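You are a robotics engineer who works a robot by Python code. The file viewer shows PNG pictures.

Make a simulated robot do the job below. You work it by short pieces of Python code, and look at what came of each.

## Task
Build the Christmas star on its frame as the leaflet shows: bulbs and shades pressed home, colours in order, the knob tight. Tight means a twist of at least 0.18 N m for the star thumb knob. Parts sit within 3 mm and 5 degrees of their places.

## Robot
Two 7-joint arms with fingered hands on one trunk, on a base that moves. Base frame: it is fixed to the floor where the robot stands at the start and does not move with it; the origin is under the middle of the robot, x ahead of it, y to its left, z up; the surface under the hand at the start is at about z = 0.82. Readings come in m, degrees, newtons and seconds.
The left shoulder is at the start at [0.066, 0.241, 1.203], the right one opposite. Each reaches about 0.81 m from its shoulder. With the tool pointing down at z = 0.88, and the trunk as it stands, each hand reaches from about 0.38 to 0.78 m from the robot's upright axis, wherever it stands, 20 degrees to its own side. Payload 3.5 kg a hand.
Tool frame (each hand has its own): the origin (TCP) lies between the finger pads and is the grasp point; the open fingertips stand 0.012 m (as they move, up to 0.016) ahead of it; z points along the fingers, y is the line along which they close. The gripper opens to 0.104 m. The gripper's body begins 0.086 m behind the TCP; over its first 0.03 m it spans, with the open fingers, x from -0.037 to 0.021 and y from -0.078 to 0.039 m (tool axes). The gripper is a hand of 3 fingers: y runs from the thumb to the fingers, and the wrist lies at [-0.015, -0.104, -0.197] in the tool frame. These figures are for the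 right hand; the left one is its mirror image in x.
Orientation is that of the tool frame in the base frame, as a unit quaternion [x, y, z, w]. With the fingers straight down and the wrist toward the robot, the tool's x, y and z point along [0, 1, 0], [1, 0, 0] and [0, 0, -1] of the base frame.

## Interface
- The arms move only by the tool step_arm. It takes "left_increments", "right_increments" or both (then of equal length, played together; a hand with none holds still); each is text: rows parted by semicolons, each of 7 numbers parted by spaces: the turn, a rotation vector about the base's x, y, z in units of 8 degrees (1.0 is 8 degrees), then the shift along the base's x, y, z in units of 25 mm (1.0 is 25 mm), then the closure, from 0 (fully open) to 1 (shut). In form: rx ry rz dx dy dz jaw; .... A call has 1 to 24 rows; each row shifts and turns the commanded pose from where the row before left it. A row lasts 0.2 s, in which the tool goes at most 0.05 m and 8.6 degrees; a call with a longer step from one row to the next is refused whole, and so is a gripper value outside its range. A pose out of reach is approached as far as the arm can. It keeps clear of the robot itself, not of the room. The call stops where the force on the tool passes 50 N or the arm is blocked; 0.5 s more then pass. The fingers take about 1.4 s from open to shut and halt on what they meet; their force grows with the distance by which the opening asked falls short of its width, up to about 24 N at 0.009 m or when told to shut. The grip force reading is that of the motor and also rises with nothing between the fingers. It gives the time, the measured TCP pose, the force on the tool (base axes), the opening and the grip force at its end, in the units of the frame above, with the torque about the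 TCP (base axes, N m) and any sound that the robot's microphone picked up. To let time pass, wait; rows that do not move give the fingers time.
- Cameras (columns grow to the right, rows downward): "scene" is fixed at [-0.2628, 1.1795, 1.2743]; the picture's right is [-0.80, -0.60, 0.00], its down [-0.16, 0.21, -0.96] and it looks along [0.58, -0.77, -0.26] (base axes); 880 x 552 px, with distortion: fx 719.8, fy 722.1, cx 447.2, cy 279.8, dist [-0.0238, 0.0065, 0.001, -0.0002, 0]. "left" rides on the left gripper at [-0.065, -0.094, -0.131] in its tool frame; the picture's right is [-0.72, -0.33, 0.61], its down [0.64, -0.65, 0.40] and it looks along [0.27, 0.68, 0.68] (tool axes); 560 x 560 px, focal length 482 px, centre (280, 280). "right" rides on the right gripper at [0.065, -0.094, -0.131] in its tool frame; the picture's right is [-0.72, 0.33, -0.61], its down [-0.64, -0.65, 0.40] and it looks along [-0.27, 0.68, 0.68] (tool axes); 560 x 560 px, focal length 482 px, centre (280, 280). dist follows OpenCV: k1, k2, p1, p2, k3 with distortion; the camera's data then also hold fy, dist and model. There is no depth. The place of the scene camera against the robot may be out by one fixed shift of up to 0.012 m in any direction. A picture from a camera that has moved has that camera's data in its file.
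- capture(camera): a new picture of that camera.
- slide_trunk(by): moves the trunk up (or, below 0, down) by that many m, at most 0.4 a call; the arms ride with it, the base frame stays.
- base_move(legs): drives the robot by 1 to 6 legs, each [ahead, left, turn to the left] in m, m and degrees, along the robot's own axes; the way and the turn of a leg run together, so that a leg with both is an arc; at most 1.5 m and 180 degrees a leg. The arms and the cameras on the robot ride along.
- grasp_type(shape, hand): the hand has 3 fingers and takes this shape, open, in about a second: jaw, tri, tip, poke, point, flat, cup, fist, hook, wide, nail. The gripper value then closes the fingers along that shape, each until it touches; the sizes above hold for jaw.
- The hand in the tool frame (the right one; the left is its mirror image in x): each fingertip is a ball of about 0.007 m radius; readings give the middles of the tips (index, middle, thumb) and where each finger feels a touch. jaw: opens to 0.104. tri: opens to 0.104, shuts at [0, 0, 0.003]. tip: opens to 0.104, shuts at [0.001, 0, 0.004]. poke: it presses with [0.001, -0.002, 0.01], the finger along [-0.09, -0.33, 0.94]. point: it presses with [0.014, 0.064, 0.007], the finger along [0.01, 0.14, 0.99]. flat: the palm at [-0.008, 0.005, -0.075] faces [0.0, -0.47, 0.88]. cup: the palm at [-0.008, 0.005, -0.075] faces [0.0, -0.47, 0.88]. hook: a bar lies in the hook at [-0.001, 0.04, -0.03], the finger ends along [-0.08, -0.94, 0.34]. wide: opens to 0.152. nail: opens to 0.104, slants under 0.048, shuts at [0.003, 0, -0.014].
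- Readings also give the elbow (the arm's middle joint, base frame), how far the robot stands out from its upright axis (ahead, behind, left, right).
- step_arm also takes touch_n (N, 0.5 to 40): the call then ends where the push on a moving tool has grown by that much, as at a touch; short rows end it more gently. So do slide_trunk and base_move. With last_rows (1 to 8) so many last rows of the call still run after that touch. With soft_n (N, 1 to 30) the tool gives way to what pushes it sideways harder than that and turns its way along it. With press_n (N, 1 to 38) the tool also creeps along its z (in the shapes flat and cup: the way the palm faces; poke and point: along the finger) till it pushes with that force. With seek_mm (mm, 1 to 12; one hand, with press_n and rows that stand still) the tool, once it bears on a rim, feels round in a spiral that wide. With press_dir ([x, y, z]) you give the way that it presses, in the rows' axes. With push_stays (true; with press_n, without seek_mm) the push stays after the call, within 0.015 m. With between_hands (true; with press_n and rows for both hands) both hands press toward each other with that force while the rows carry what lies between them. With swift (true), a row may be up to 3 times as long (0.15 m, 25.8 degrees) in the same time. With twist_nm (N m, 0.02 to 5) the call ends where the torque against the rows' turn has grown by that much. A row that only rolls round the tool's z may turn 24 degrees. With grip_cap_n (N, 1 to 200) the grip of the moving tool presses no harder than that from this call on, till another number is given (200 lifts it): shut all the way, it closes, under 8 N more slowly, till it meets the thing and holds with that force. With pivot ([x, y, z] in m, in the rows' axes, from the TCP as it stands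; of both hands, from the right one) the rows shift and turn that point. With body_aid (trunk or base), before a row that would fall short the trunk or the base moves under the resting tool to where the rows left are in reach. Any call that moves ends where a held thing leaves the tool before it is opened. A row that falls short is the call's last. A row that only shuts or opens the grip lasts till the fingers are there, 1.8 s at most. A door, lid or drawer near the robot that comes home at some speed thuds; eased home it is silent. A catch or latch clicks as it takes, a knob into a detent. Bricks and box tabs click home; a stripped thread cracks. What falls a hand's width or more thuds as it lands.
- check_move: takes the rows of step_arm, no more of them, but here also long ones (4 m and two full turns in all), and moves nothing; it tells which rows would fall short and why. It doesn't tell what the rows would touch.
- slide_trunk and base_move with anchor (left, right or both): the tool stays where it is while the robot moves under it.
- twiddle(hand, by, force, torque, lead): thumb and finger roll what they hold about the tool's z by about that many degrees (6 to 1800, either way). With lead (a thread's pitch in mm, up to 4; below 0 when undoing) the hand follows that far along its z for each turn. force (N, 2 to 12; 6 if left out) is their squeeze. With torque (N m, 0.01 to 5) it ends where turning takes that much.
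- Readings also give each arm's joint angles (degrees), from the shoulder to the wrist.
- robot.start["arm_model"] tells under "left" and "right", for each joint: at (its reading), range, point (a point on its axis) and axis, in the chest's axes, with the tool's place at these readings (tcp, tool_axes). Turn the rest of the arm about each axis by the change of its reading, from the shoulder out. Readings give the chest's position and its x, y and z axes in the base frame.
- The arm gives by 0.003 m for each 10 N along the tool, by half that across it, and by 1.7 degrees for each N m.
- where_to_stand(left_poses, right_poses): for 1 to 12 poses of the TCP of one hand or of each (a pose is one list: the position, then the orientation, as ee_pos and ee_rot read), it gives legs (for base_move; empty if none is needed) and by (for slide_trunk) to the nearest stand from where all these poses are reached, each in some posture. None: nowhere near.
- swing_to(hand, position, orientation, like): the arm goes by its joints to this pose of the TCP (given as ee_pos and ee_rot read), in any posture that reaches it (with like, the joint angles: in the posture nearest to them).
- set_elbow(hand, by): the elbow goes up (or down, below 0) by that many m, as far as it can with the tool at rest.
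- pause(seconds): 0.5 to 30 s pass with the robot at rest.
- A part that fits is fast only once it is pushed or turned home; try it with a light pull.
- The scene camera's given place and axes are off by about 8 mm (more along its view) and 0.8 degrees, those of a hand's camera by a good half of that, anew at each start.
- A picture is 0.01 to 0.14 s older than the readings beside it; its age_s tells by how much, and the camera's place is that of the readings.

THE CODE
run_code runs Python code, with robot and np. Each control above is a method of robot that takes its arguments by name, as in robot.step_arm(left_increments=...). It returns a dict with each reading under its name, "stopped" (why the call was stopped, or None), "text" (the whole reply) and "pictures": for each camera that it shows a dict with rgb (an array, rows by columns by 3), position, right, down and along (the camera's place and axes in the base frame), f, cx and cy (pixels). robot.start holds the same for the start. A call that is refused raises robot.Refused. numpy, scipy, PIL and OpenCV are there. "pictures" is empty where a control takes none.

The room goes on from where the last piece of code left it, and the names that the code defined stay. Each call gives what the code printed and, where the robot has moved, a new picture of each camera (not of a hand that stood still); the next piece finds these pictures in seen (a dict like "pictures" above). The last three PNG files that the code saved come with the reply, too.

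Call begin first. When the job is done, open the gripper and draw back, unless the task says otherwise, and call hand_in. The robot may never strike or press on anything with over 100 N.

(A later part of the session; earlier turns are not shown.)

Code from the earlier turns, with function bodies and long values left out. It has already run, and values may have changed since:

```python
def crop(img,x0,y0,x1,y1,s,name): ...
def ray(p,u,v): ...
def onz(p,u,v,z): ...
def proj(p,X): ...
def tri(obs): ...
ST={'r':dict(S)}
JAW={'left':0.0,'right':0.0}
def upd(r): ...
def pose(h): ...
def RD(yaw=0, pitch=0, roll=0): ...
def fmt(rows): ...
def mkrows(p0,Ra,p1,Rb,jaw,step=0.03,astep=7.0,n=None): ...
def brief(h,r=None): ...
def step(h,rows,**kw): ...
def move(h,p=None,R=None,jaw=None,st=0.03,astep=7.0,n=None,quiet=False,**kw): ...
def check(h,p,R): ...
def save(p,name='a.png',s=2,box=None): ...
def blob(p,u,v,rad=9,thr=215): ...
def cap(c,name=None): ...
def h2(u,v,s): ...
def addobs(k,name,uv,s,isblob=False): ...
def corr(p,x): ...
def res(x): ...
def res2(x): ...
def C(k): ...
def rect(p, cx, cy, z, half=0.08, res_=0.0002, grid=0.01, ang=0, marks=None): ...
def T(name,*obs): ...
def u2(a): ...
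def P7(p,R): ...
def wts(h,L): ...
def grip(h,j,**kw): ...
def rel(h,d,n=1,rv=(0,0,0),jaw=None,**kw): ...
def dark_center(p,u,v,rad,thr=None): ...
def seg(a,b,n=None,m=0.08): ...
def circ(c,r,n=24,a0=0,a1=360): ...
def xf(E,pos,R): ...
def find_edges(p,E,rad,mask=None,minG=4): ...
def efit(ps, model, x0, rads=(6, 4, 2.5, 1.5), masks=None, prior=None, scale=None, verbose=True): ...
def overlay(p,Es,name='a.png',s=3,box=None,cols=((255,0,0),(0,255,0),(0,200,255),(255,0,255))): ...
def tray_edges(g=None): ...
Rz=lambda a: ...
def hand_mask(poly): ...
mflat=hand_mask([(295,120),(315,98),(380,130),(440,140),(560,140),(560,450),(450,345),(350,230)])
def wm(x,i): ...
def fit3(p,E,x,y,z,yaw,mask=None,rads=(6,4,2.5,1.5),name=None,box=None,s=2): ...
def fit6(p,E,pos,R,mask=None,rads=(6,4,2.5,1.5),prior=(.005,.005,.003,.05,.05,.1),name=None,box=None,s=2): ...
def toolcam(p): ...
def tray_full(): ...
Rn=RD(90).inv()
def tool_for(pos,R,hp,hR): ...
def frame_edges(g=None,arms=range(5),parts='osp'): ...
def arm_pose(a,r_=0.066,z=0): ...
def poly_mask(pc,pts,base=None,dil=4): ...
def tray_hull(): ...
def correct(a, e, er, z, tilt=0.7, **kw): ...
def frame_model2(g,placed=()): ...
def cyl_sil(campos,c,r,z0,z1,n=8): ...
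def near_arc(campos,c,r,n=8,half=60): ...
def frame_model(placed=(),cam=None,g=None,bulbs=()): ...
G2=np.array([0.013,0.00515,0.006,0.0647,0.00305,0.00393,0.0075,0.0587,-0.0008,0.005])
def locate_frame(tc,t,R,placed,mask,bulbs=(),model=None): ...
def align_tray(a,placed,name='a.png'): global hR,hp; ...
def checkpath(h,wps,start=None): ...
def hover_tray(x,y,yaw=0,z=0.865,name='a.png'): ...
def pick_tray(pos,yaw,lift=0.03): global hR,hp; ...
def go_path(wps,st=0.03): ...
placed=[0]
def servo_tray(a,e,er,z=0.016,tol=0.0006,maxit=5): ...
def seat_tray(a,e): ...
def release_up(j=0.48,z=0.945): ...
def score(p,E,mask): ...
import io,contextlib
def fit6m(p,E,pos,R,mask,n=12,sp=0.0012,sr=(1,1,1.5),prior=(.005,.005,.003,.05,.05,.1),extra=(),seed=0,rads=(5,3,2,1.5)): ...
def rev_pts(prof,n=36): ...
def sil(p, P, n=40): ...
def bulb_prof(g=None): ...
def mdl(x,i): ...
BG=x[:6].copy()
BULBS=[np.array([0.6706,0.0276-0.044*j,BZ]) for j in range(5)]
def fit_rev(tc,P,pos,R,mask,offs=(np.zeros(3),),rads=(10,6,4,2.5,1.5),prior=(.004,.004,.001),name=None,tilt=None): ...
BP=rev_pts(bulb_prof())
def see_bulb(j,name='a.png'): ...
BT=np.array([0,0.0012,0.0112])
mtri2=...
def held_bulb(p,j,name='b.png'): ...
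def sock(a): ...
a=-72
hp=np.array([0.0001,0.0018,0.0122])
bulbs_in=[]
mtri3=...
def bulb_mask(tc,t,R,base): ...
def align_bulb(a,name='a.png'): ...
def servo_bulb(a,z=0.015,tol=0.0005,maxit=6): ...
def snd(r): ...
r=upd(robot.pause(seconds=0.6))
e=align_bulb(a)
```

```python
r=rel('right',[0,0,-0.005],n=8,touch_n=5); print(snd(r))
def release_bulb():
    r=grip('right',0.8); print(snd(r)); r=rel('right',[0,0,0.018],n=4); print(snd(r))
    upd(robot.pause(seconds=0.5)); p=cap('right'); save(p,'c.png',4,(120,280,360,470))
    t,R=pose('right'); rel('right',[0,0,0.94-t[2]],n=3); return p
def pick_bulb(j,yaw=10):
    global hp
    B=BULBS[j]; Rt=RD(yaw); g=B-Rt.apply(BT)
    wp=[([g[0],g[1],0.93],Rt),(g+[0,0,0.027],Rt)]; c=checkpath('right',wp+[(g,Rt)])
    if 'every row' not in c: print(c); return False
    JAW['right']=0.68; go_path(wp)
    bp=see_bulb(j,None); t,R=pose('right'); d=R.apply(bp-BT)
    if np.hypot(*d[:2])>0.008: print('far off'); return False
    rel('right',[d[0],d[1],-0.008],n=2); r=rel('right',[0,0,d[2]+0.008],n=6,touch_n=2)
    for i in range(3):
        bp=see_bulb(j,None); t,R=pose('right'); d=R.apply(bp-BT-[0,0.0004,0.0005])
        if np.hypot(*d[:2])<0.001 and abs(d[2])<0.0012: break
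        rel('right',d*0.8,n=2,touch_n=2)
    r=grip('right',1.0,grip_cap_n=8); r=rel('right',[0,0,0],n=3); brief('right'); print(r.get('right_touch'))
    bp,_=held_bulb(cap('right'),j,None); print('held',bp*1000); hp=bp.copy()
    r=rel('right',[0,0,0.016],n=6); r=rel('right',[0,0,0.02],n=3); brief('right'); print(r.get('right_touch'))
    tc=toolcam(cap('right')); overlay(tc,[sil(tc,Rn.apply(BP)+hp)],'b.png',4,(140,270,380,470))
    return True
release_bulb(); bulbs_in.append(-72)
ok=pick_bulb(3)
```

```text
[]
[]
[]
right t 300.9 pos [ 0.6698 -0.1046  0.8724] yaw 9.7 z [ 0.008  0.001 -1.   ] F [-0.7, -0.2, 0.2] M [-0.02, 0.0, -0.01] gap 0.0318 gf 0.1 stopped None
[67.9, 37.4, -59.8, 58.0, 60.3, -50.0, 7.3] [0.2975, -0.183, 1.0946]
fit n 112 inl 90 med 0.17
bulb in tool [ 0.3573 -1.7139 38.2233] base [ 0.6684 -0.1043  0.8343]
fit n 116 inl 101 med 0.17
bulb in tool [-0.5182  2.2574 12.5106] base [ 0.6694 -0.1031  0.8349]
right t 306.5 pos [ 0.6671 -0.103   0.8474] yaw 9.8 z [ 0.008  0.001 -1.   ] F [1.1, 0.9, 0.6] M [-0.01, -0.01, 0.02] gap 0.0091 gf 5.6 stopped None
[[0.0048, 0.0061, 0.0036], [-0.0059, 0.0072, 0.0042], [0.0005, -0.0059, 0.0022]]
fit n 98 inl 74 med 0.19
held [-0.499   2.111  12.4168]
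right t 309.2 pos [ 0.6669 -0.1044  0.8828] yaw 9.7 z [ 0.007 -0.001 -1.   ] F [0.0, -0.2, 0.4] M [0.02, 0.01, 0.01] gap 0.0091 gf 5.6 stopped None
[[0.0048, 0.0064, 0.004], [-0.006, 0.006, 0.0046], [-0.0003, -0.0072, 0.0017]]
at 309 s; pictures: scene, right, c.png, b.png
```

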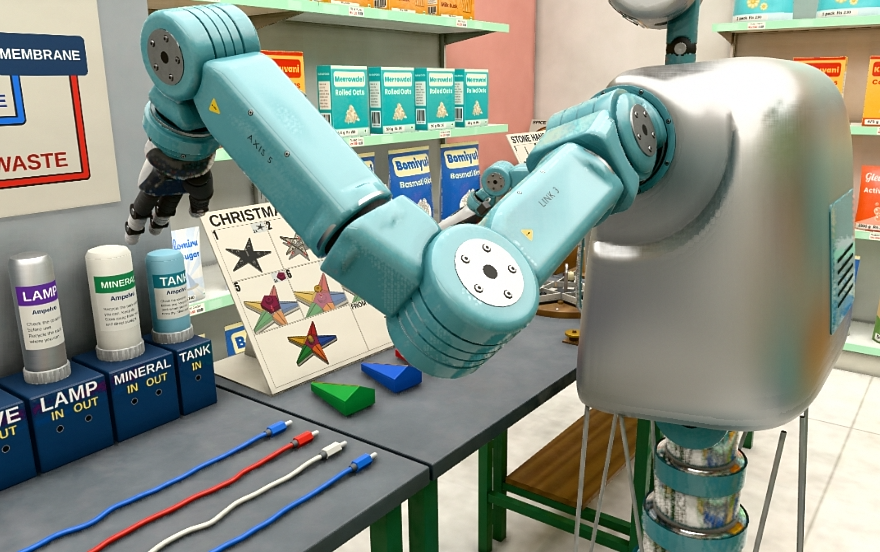

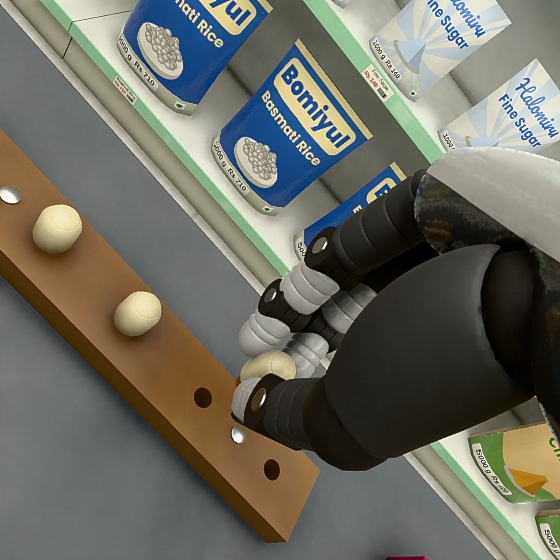

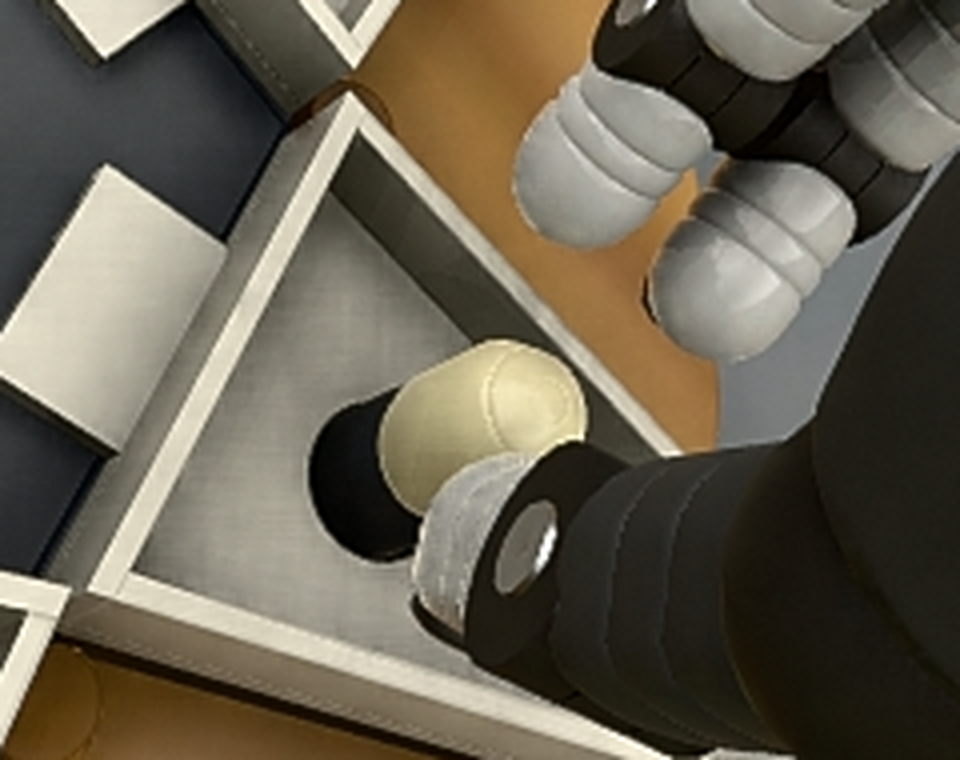

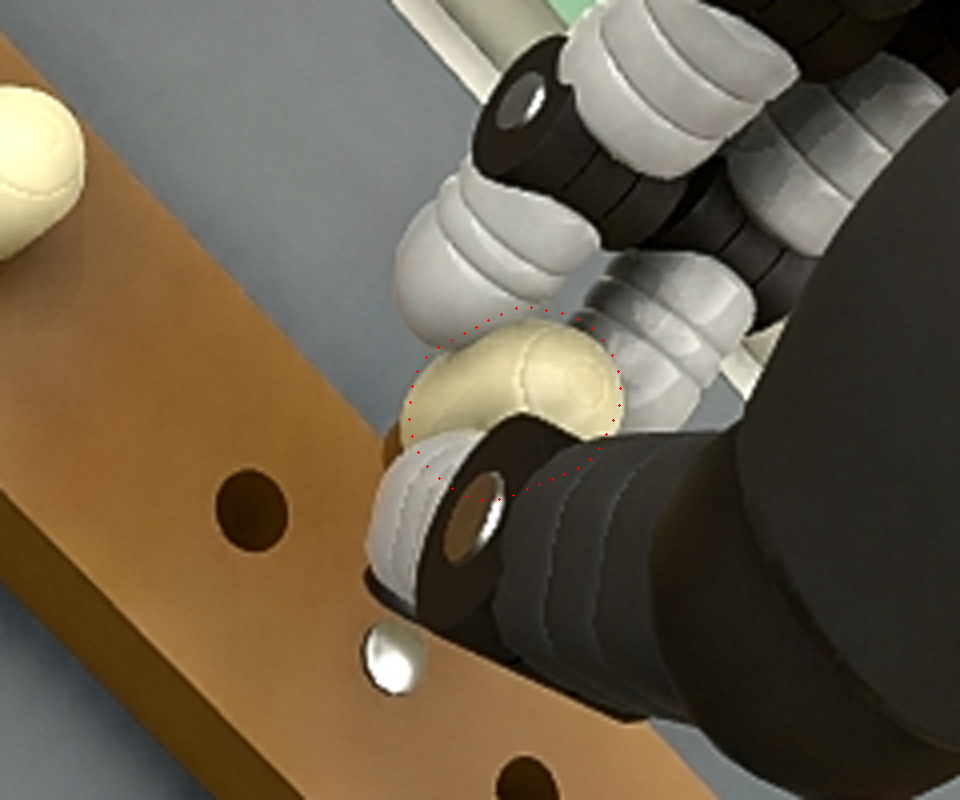

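```python
def refit_bulb(name='b.png'):
    global hp
    tc=toolcam(cap('right')); c=proj(tc,hp)[0]
    m=hand_mask([(225,379),(248,377),(258,371),(275,367),(290,372),(330,374),(330,470),(225,470)])
    best=None
    for dy in (0,-0.001,0.001):
        with contextlib.redirect_stdout(io.StringIO()):
            q,_=fit_rev(tc,BP,hp+[0,dy,0],Rn,m,rads=(3,2,1.5),prior=(.002,.002,.0001))
        s_=score(tc,sil(tc,Rn.apply(BP)+q),m)
        if best is None or s_>best[0]: best=(s_,q)
    tp=ST['r'].get('right_touch')
    print('refit',best[0].round(1),best[1]*1000,'touch',tp)
    hp=best[1]; overlay(tc,[sil(tc,Rn.apply(BP)+hp)],name,6,(200,310,340,430))
refit_bulb()
def carry_bulb(a,yaw):
    Rt=RD(yaw); pt=sock(a)+[0,0,0.024]-Rt.apply(hp); t,R=pose('right')
    wp=[([t[0],t[1],0.945],R),([pt[0],pt[1],0.945],Rt),(pt,Rt)]; c=checkpath('right',wp); print(c)
    if 'every row' not in c: return None
    go_path(wp); return servo_bulb(a,tol=0.0006)
a=-144; e=carry_bulb(a,-35)
```

```text
refit 11.6 [-0.9238  1.2319 12.4112] touch [[0.0048, 0.0064, 0.004], [-0.006, 0.006, 0.0046], [-0.0003, -0.0072, 0.0017]]
[8, 16, 24] every row is in reach
right t 314.1 pos [ 0.3668 -0.2096  0.8905] yaw -35.0 z [-0.001  0.002 -1.   ] F [0.2, 0.3, 0.2] M [0.05, -0.02, 0.01] gap 0.0078 gf 8.2 stopped None
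[43.0, 93.8, -66.7, 134.5, 29.0, -65.9, 98.1] [0.0796, -0.3243, 1.2077]
fit n 424 inl 293 med 0.47
frame by readings [ 0.4198 -0.175   0.8399] ring shift [-0.01 -0.14] bulb base off mm [ 0.68  2.72 24.64] tool tilt [0.25 0.28]
fit n 403 inl 274 med 0.46
frame by readings [ 0.4192 -0.1751  0.84  ] ring shift [-0.13 -0.15] bulb base off mm [-0.87  0.01 14.42] tool tilt [0.24 0.22]
fit n 404 inl 284 med 0.46
frame by readings [ 0.4204 -0.175   0.8392] ring shift [-0.1  -0.09] bulb base off mm [-0.24 -0.77 14.63] tool tilt [0.21 0.18]
fit n 404 inl 278 med 0.45
frame by readings [ 0.421  -0.1758  0.8403] ring shift [ 0.04 -0.14] bulb base off mm [-0.06  0.59 14.56] tool tilt [0.26 0.24]
at 319 s; pictures: scene, right, b.png, a.png
```

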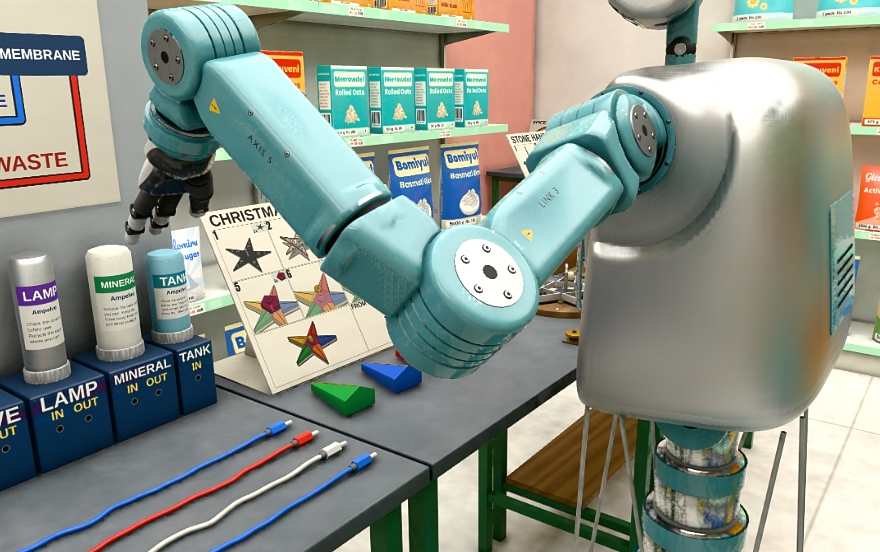

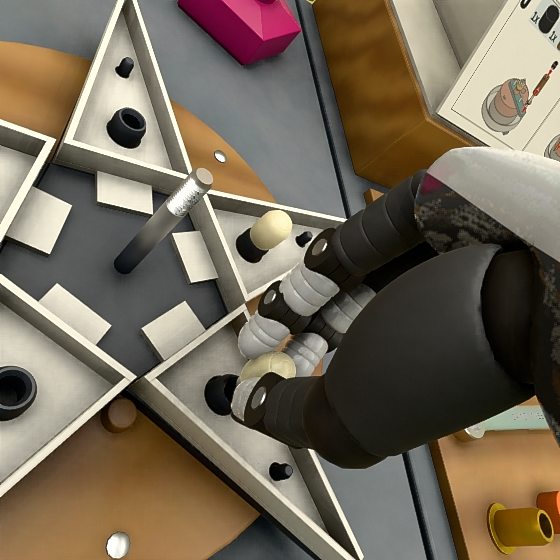

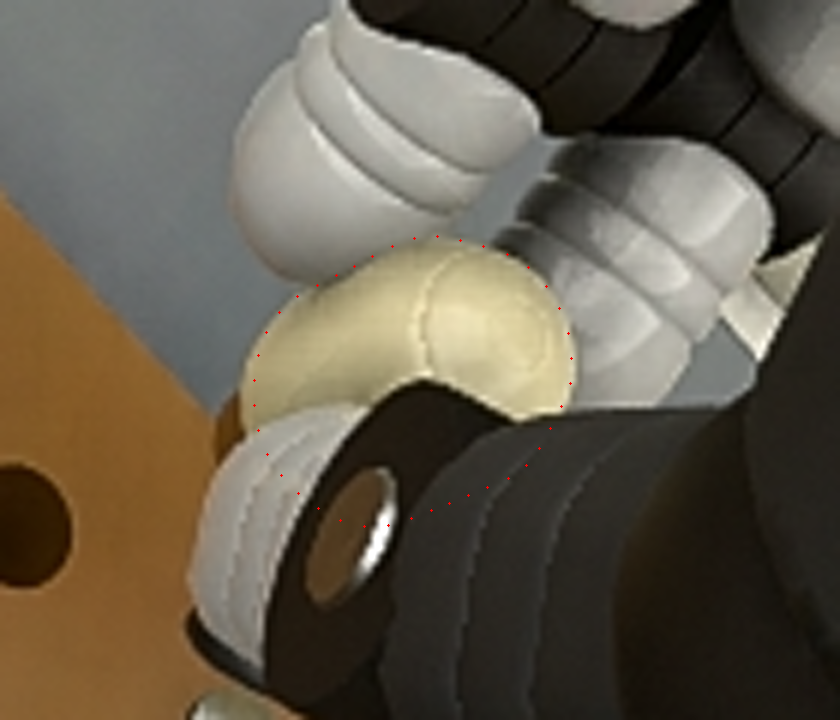

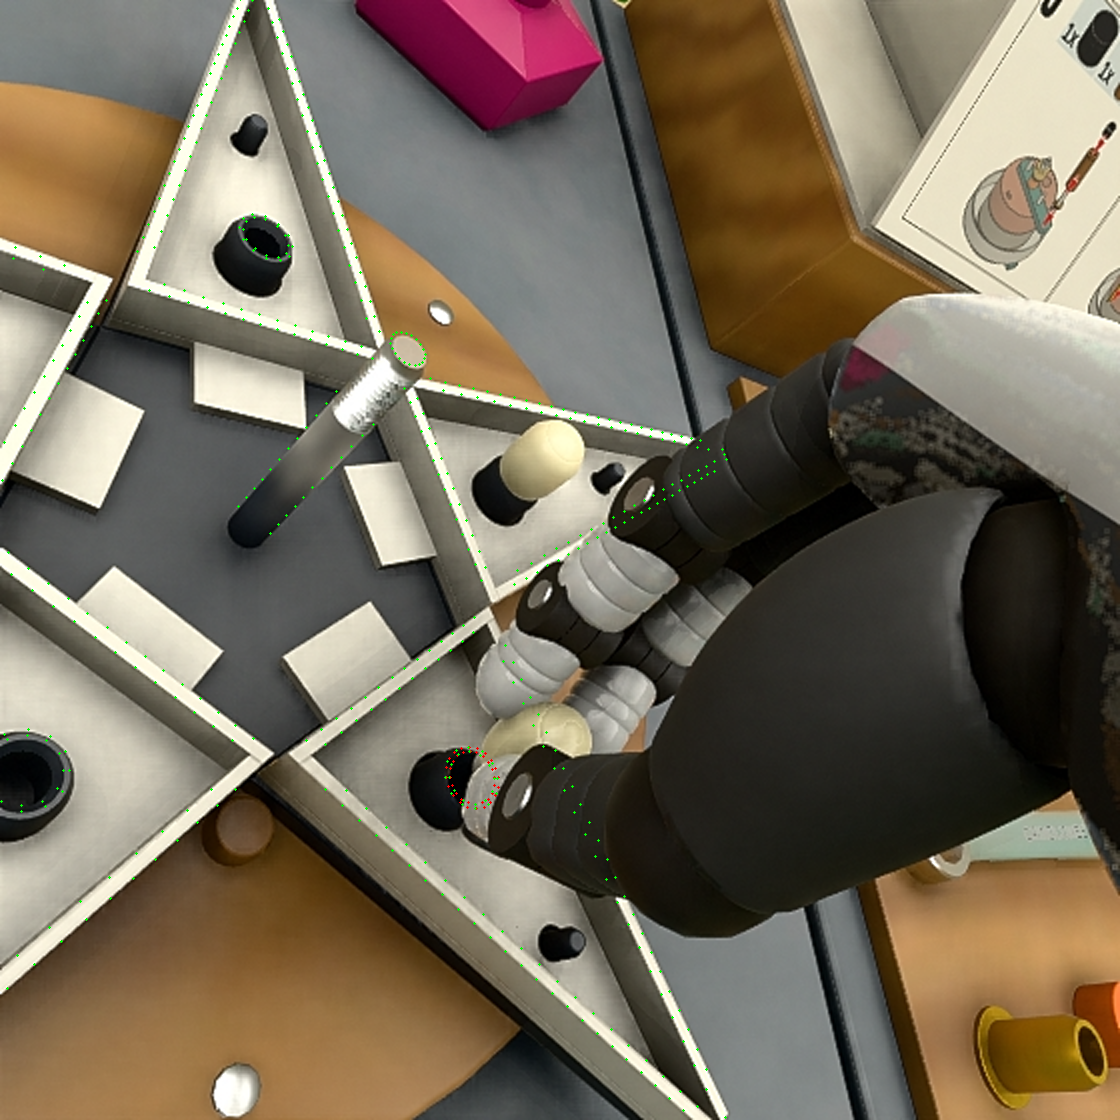

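```python
ks=['b1','b2','bg','bh']; ps=[C(k) for k in ks]
vis={'b1':range(5),'b2':range(5),'bg':(2,3),'bh':(2,3)}
def prof2(g): return [(g[0],0),(g[1],g[2]),(g[1],g[3]),(g[4],g[5]),(g[6],g[7])]
def mdl(x,i):
    d=x[8+3*i:11+3*i]
    return np.vstack([sil(ps[i],rev_pts(prof2(x[:8]))+BULBS[j]+d) for j in vis[ks[i]]])
x=efit(ps,mdl,np.r_[BG[:4],0.0058,0.0154,0.003,0.0175,np.zeros(12)],rads=(4,2.5,1.5),masks=[mflat]*2+[mtri2]*2,prior=[.002]*8+[.0008]*12)
print(x[:8]*1000,x[8:]*1000); BP=rev_pts(prof2(x[:8]))
refit_bulb()
e=servo_bulb(a,tol=0.0007)
def insert_bulb(a,e):
    r=rel('right',[-0.5*e[0],-0.5*e[1],-e[2]-0.002],n=14,touch_n=3); brief('right'); s1=snd(r); print(s1)
    e=align_bulb(a)
    if e[2]<0.004:
        r=rel('right',[0,0,-0.006],n=8,touch_n=6); brief('right'); s1+=snd(r); print(snd(r))
        e=align_bulb(a); print(ST['r']['right_mean force'])
    return e,s1
e,s1=insert_bulb(a,e)
```

```text
fit n 580 inl 552 med 0.06
[ 7.0785  7.4927  2.0003 11.3482  5.5353 15.3608  2.7754 17.1416] [ 0.5158  0.4503  0.447  -0.0636  0.8628  0.135   0.8255  0.0872  1.1808 -1.026   0.6508  1.8367]
refit 15.6 [-1.2623  1.2748 12.4069] touch [[0.0046, 0.0059, 0.0042], [-0.0059, 0.0079, 0.004], [0.0002, -0.0067, 0.003]]
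fit n 408 inl 278 med 0.46
frame by readings [ 0.4209 -0.1758  0.8403] ring shift [-0.04 -0.18] bulb base off mm [-0.2   0.25 14.55] tool tilt [0.24 0.21]
right t 322.9 pos [ 0.3657 -0.2131  0.8652] yaw -35.1 z [ 0.001  0.003 -1.   ] F [0.3, 0.3, 1.2] M [0.02, -0.03, 0.03] gap 0.0066 gf 8.1 stopped stopped in row 14 (right hand): the force on the tool changed by as much as was asked; the commanded pose now lies on the row's line, as far along as the tool got
['heard: snap']
fit n 377 inl 267 med 0.43
frame by readings [ 0.4202 -0.1759  0.8388] ring shift [0. 0.] bulb base off mm [-0.48 -0.32  0.51] tool tilt [0.19 0.31]
right t 325.4 pos [ 0.3672 -0.2131  0.865 ] yaw -35.0 z [-0.001  0.002 -1.   ] F [-0.6, 0.0, 2.0] M [0.01, 0.0, -0.01] gap 0.0071 gf 7.9 stopped stopped in row 7 (right hand): the force on the tool changed by as much as was asked; the commanded pose now lies on the row's line, as far along as the tool got
[]
fit n 383 inl 274 med 0.44
frame by readings [ 0.4209 -0.1763  0.8394] ring shift [0. 0.] bulb base off mm [0.18 0.04 0.  ] tool tilt [0.19 0.29]
[-0.54, -0.68, 1.74]
at 326 s; pictures: scene, right, b.png, a.png
```

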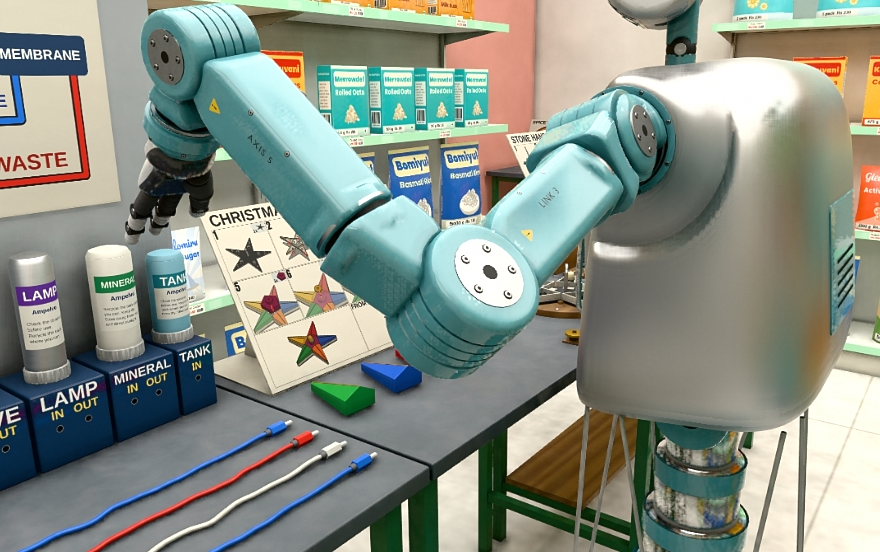

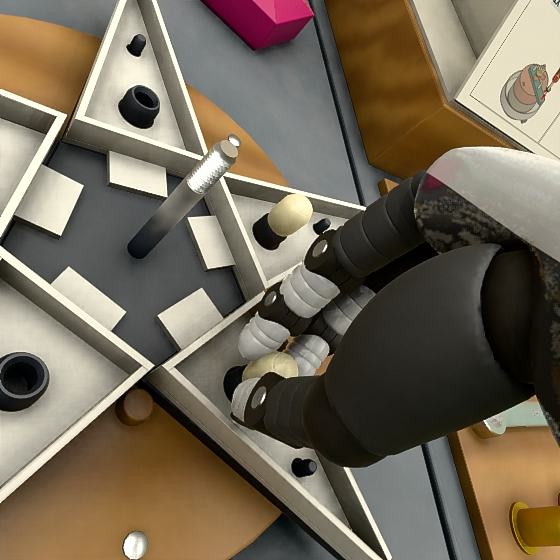

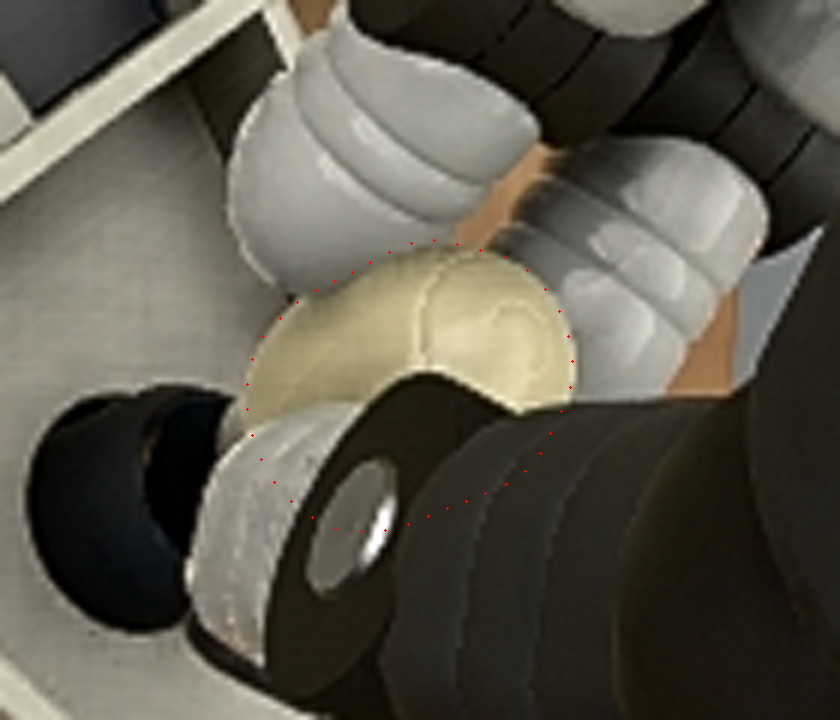

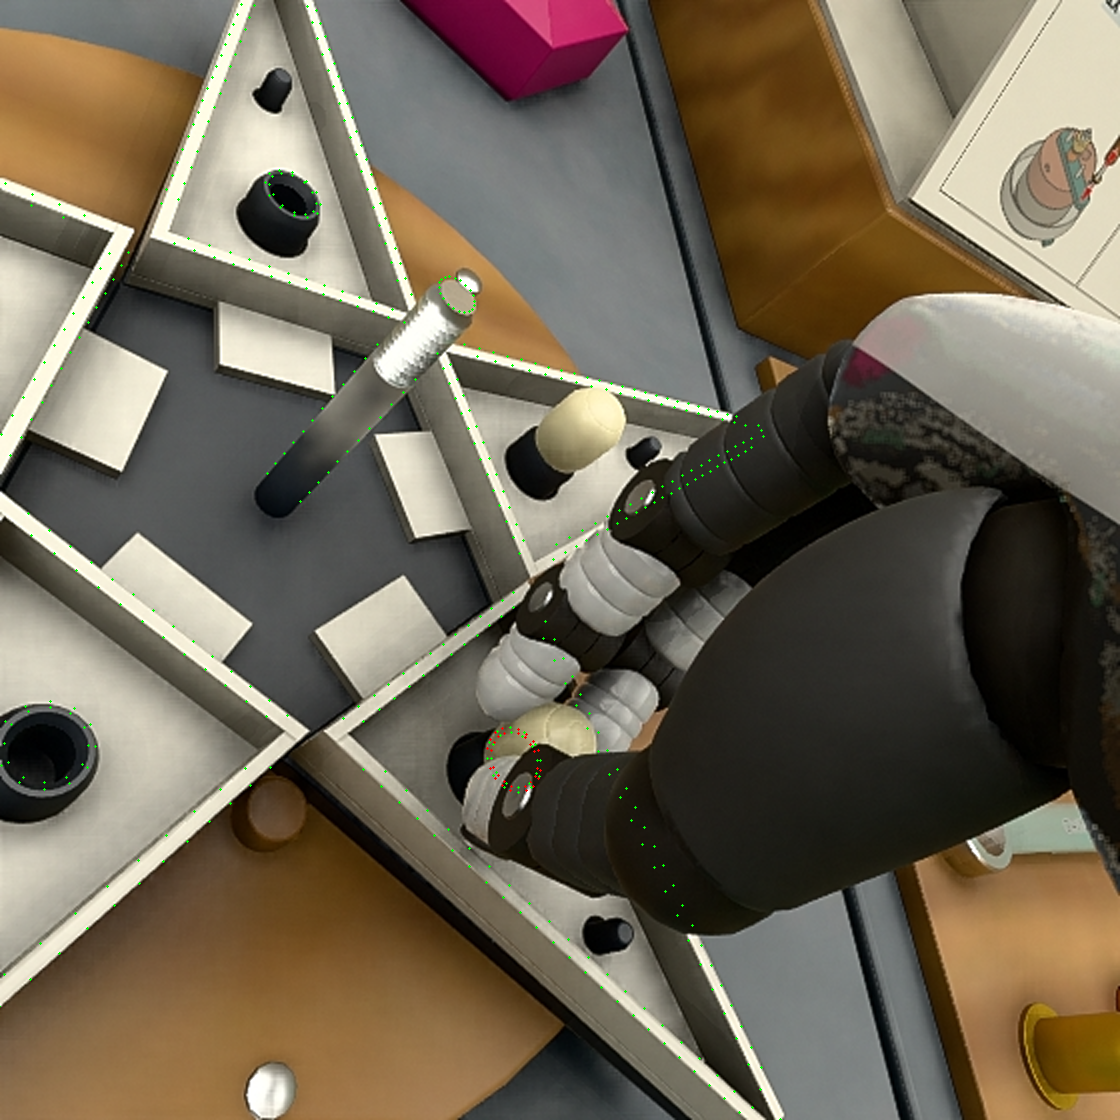

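```python
print('leaflet foot',onz(C('b1'),75,20,0.821),onz(C('b1'),295,134,0.821))
release_bulb(); bulbs_in.append(-144)
ok=pick_bulb(2)
if ok:
    refit_bulb(); a=144; e=carry_bulb(a,40); refit_bulb(); e=servo_bulb(a,tol=0.0007)
```

```text
leaflet foot [0.5355 0.1053 0.821 ] [0.7272 0.0967 0.821 ]
[]
[]
right t 333.7 pos [ 0.6679 -0.06    0.874 ] yaw 10.1 z [ 0.003 -0.003 -1.   ] F [0.1, -0.4, -0.2] M [0.06, 0.0, 0.03] gap 0.031 gf 0.0 stopped None
[67.6, 34.9, -60.9, 62.4, 54.7, -52.2, 15.0] [0.299, -0.1736, 1.0899]
fit n 116 inl 108 med 0.24
bulb in tool [ 0.2087  1.6669 38.0717] base [ 0.6699 -0.0598  0.8364]
fit n 120 inl 116 med 0.23
bulb in tool [-0.9908  0.5613 10.2839] base [ 0.6701 -0.06    0.836 ]
fit n 122 inl 115 med 0.22
bulb in tool [ 0.3704  0.9829 11.3761] base [ 0.669  -0.0609  0.836 ]
right t 340.5 pos [ 0.6681 -0.0614  0.8473] yaw 10.1 z [ 0.003 -0.003 -1.   ] F [-0.5, -0.1, 0.1] M [0.0, -0.01, 0.03] gap 0.0071 gf 8.3 stopped None
[[0.0063, 0.0079, 0.0038], [-0.0049, 0.0065, 0.004], [-0.0007, -0.0049, 0.0031]]
fit n 100 inl 93 med 0.23
held [ 0.3518  1.1649 11.4309]
right t 343.0 pos [ 0.6686 -0.0587  0.8832] yaw 10.1 z [ 0.003 -0.003 -1.   ] F [0.7, 0.1, 0.4] M [0.0, 0.01, 0.0] gap 0.0071 gf 7.7 stopped None
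[[0.0059, 0.0068, 0.0036], [-0.0046, 0.0059, 0.0042], [0.0006, -0.0067, 0.0028]]
refit 16.0 [ 0.2265  1.3804 11.4296] touch [[0.0059, 0.0068, 0.0036], [-0.0046, 0.0059, 0.0042], [0.0006, -0.0067, 0.0028]]
[8, 16, 24] every row is in reach
right t 347.4 pos [ 0.363  -0.1379  0.8921] yaw 39.8 z [-0.     0.004 -1.   ] F [-0.6, 1.2, 0.2] M [-0.04, -0.03, 0.04] gap 0.0051 gf 7.9 stopped None
[40.7, 96.8, -63.3, 124.5, 87.4, -26.1, -14.8] [0.0735, -0.3266, 1.2214]
fit n 192 inl 155 med 0.28
frame by readings [ 0.4195 -0.1758  0.8412] ring shift [-0.17 -0.28] bulb base off mm [-2.57 -0.06 26.75] tool tilt [0.37 0.45]
fit n 185 inl 149 med 0.29
frame by readings [ 0.4198 -0.1749  0.8417] ring shift [-0.1   0.02] bulb base off mm [ 1.56 -1.08 13.97] tool tilt [0.33 0.41]
fit n 183 inl 151 med 0.28
frame by readings [ 0.4199 -0.1748  0.8398] ring shift [-0.41  0.47] bulb base off mm [-0.08 -0.3  14.89] tool tilt [0.38 0.36]
refit 15.5 [ 0.3045  0.9288 11.4274] touch [[0.0069, 0.0063, 0.004], [-0.005, 0.0059, 0.0043], [0.0, -0.0058, 0.003]]
fit n 185 inl 152 med 0.25
frame by readings [ 0.4198 -0.1748  0.8398] ring shift [-0.33  0.41] bulb base off mm [-0.41 -0.51 14.93] tool tilt [0.33 0.4 ]
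at 351 s; pictures: scene, right, c.png, b.png, a.png
```

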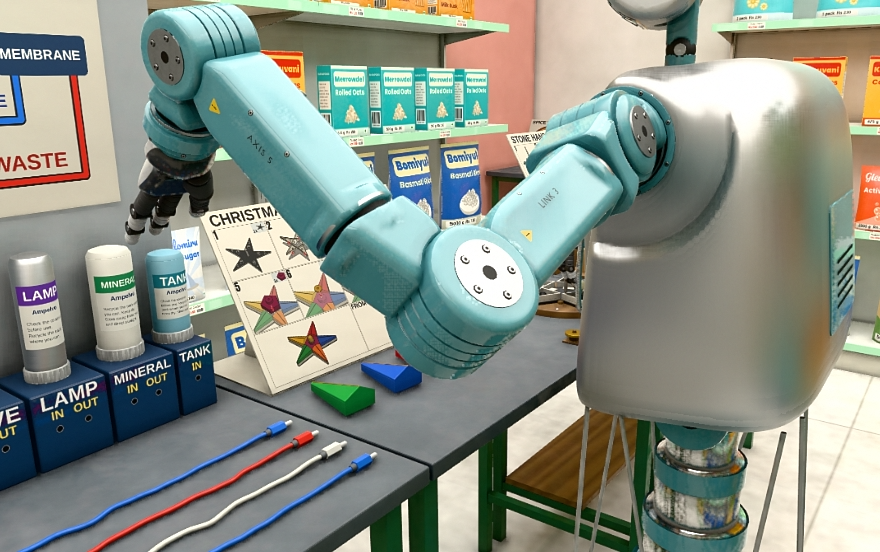

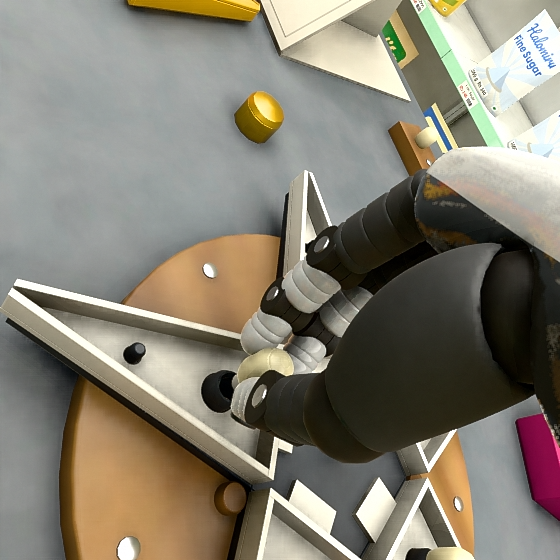

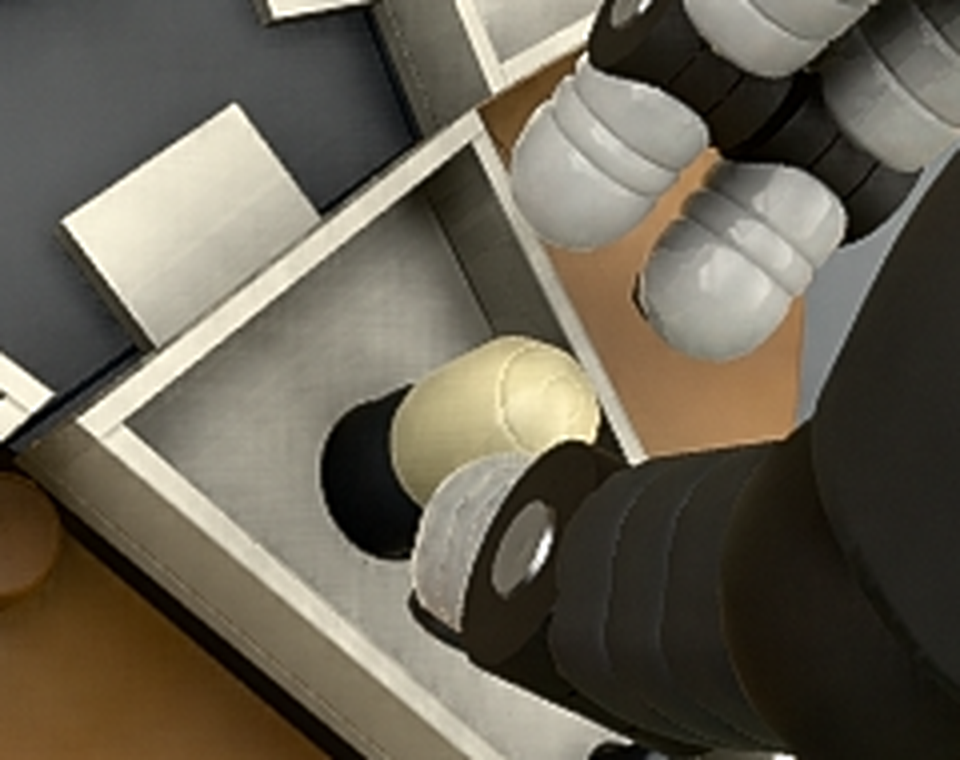

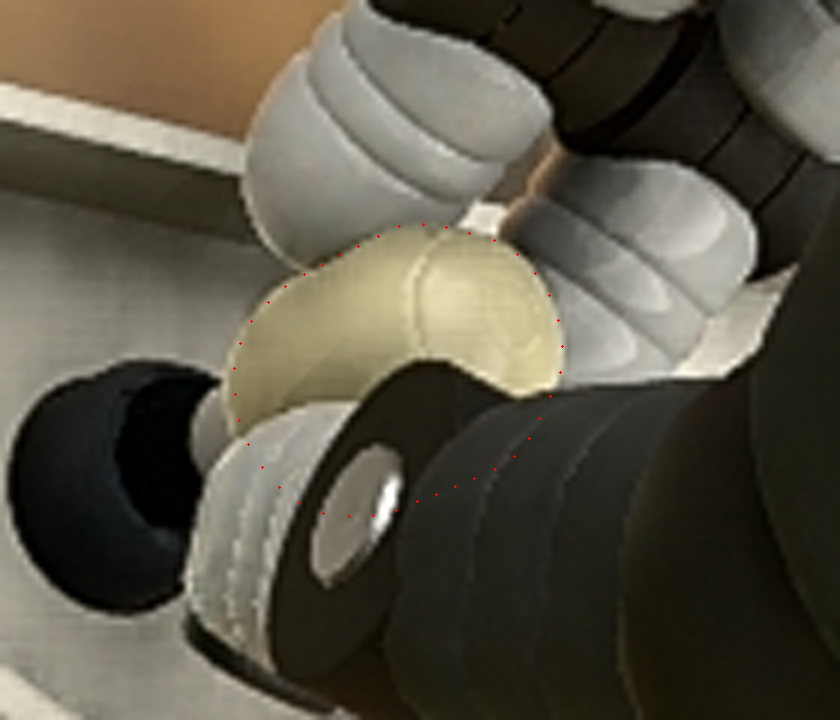

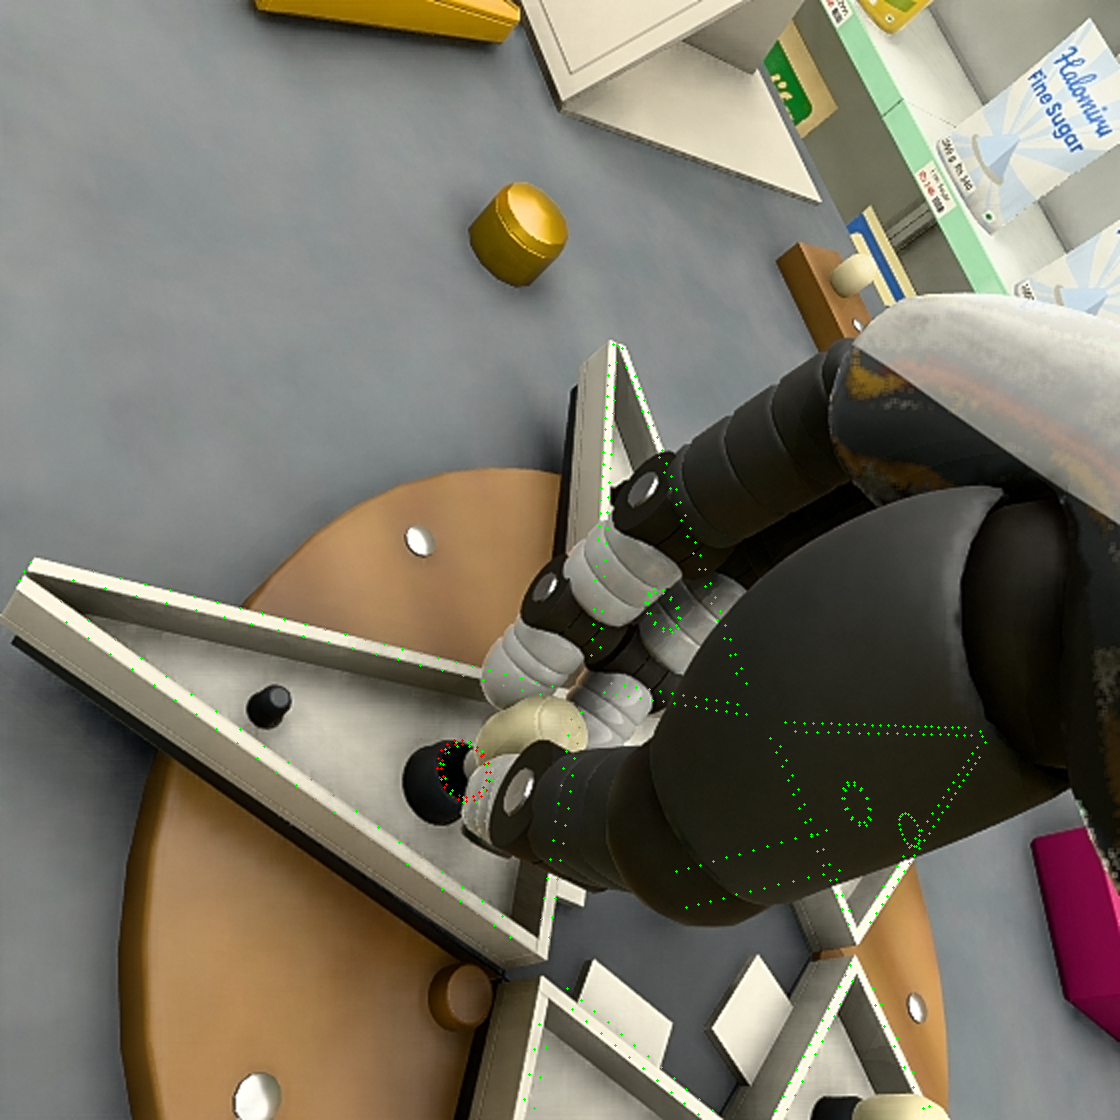

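```python
e=e-np.array([-0.00033,0.00041,0])
rel('right',[-e[0]*0.8,-e[1]*0.8,-0.001],n=2); e=align_bulb(a)
e=e-np.array([-0.0003,0.0004,0])
e,s1=insert_bulb(a,e)
```

```text
fit n 178 inl 141 med 0.28
frame by readings [ 0.4191 -0.1754  0.8407] ring shift [-0.26 -0.15] bulb base off mm [-0.24  0.24 13.42] tool tilt [0.32 0.43]
right t 355.9 pos [ 0.3648 -0.1371  0.8659] yaw 39.8 z [-0.001  0.003 -1.   ] F [-1.1, 0.3, 0.4] M [0.02, -0.01, 0.0] gap 0.005 gf 7.8 stopped stopped in row 14 (right hand): the force on the tool changed by as much as was asked; the commanded pose now lies on the row's line, as far along as the tool got
['heard: snap']
fit n 170 inl 139 med 0.29
frame by readings [ 0.4185 -0.1755  0.8404] ring shift [0. 0.] bulb base off mm [-0.12  0.13  0.9 ] tool tilt [0.29 0.42]
right t 358.1 pos [ 0.3648 -0.137   0.8656] yaw 39.8 z [ 0.004  0.003 -1.   ] F [0.1, -0.2, 1.7] M [0.03, 0.01, 0.01] gap 0.0051 gf 7.8 stopped stopped in row 6 (right hand): the force on the tool changed by as much as was asked; the commanded pose now lies on the row's line, as far along as the tool got
[]
fit n 175 inl 120 med 0.39
frame by readings [ 0.4186 -0.1752  0.8401] ring shift [0. 0.] bulb base off mm [-0.49 -0.64  1.75] tool tilt [-0.1   0.91]
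[0.48, 0.13, 2.02]
at 359 s; pictures: scene, right, a.png
```

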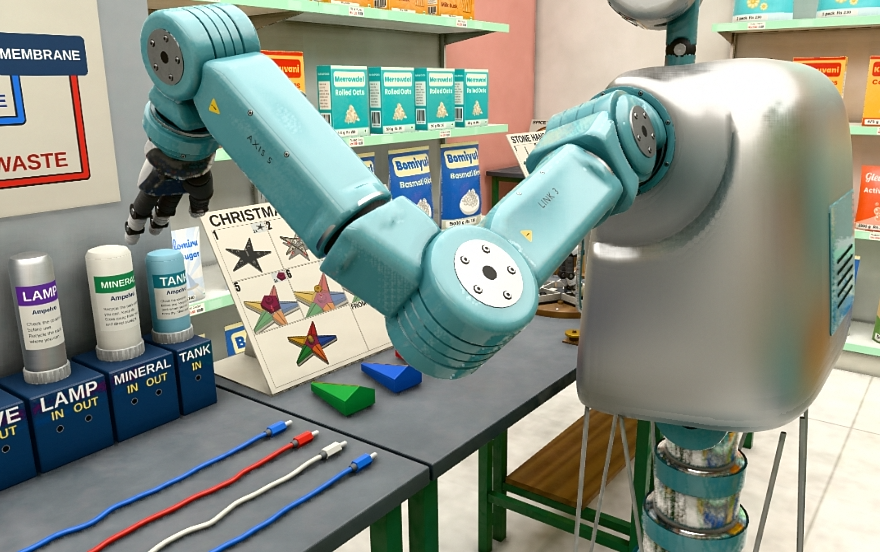

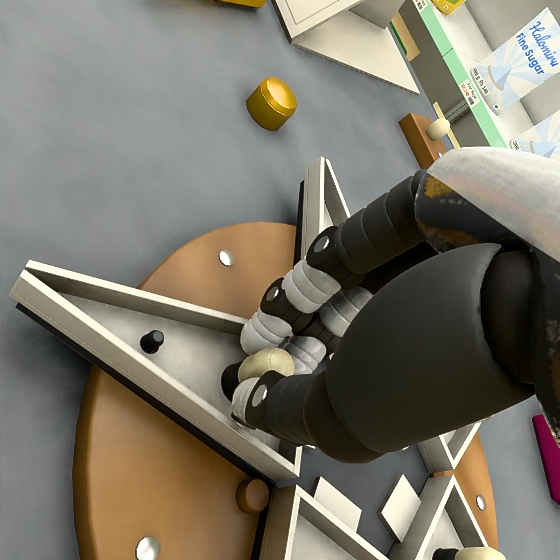

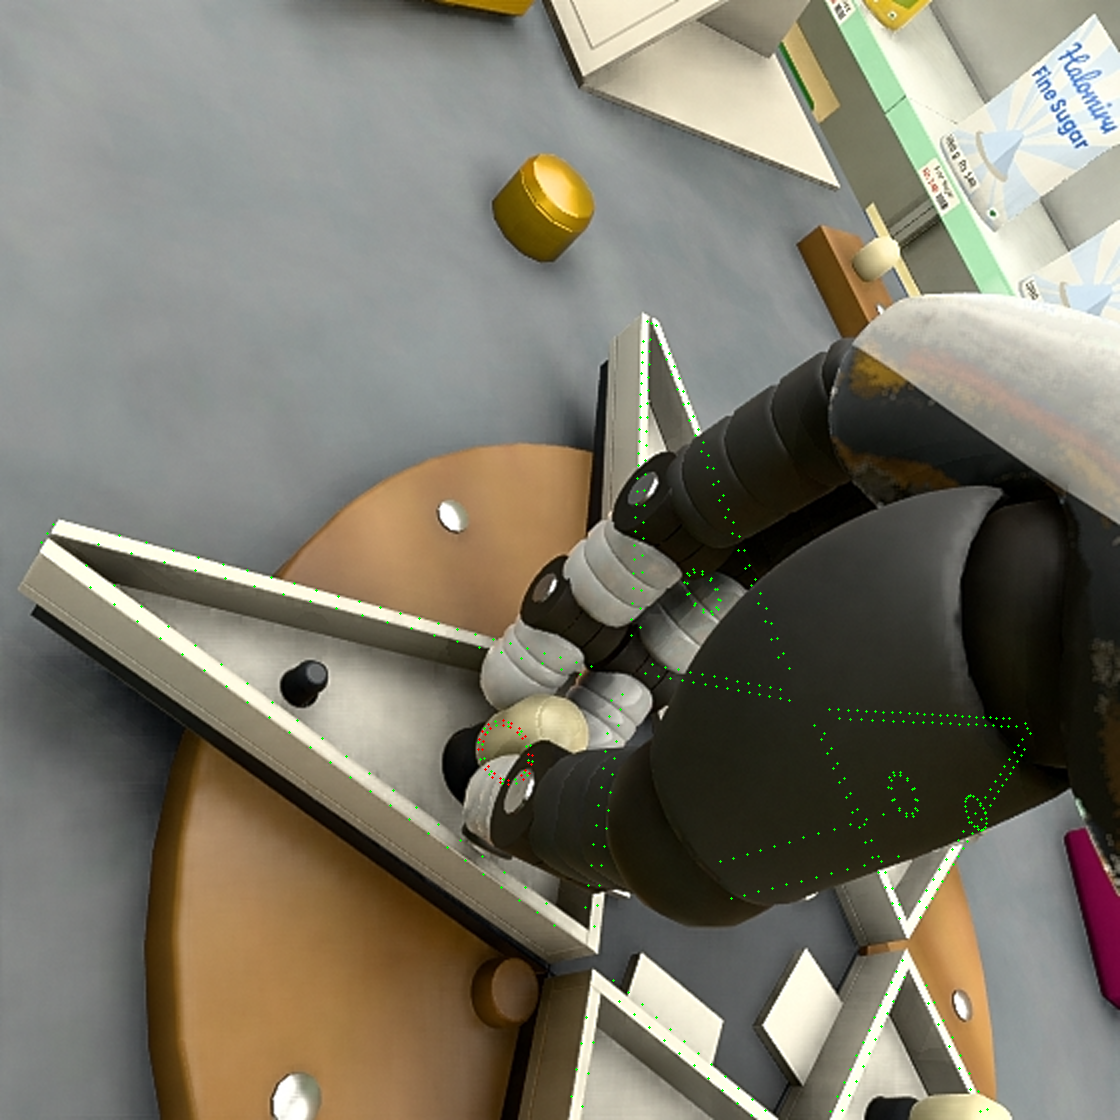

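```python
release_bulb(); bulbs_in.append(144)
ok=pick_bulb(1,yaw=15)
if ok:
    refit_bulb(); a=72; e=carry_bulb(a,125)
    if e is not None: refit_bulb(); e=servo_bulb(a,tol=0.0007)
```

```text
[]
[]
right t 366.5 pos [ 0.6707 -0.0158  0.8727] yaw 14.7 z [ 0.001  0.002 -1.   ] F [0.0, -0.1, -0.2] M [0.03, -0.01, -0.02] gap 0.0307 gf 0.2 stopped None
[66.3, 29.4, -56.2, 61.9, 51.7, -55.0, 11.7] [0.3096, -0.1502, 1.0764]
fit n 72 inl 71 med 0.21
bulb in tool [-0.5049 -1.3054 37.809 ] base [ 0.6696 -0.017   0.835 ]
fit n 80 inl 75 med 0.02
bulb in tool [3.4331 1.5145 9.2784] base [ 0.6697 -0.0147  0.8353]
fit n 82 inl 75 med 0.02
bulb in tool [ 0.5478  1.5901 12.0931] base [ 0.6705 -0.0148  0.835 ]
right t 373.5 pos [ 0.6691 -0.0156  0.8471] yaw 14.7 z [ 0.001  0.002 -1.   ] F [0.6, 0.2, 0.1] M [0.01, 0.01, -0.03] gap 0.0057 gf 6.7 stopped None
[[0.0052, 0.0057, 0.0051], [-0.0063, 0.0058, 0.004], [0.0002, -0.0068, 0.0027]]
fit n 60 inl 52 med 0.22
held [ 0.5909  0.5474 10.9929]
right t 376.1 pos [ 0.6696 -0.0159  0.8841] yaw 14.6 z [ 0.001  0.002 -1.   ] F [0.0, -0.4, 0.0] M [0.0, 0.02, 0.01] gap 0.0057 gf 7.4 stopped None
[[0.005, 0.0062, 0.0034], [-0.0064, 0.0057, 0.0033], [0.0005, -0.0057, 0.0029]]
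refit 15.1 [ 0.0873  0.0942 10.9885] touch [[0.005, 0.0062, 0.0034], [-0.0064, 0.0057, 0.0033], [0.0005, -0.0057, 0.0029]]
[8, 16, 24] every row is in reach
right t 381.7 pos [ 0.4371 -0.1123  0.886 ] yaw 125.0 z [ 0.002  0.001 -1.   ] F [-0.7, 0.1, -0.1] M [0.01, -0.02, 0.01] gap 0.004 gf 7.7 stopped None
[58.5, 52.1, -51.6, 76.9, 102.3, -101.0, -104.3] [0.2369, -0.2468, 1.0919]
fit n 242 inl 188 med 0.31
frame by readings [ 0.4175 -0.1755  0.8407] ring shift [ 0.15 -0.38] bulb base off mm [-0.73  0.65 21.84] tool tilt [0.47 0.08]
fit n 235 inl 191 med 0.29
frame by readings [ 0.4181 -0.1742  0.8409] ring shift [ 0.09 -0.43] bulb base off mm [ 1.86 -0.43 15.75] tool tilt [0.48 0.05]
fit n 233 inl 185 med 0.34
frame by readings [ 0.4185 -0.1756  0.8388] ring shift [ 0.02 -0.04] bulb base off mm [ 2.   -0.78 14.57] tool tilt [ 0.38 -0.19]
fit n 232 inl 184 med 0.32
frame by readings [ 0.418  -0.1741  0.8399] ring shift [-0.08 -0.06] bulb base off mm [ 0.66  0.31 14.48] tool tilt [ 0.37 -0.19]
fit n 230 inl 180 med 0.34
frame by readings [ 0.4186 -0.1752  0.8399] ring shift [-0.13 -0.04] bulb base off mm [-0.12 -0.32 15.52] tool tilt [ 0.41 -0.21]
refit 16.1 [-0.0643  0.2155 10.9847] touch [[0.0046, 0.0059, 0.0041], [-0.0061, 0.0061, 0.0041], [-0.0001, -0.0047, 0.0029]]
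fit n 227 inl 187 med 0.41
frame by readings [ 0.4185 -0.1754  0.8399] ring shift [-0.14  0.21] bulb base off mm [-0.14  0.13 15.57] tool tilt [ 0.44 -0.07]
at 388 s; pictures: scene, right, c.png, b.png, a.png
```

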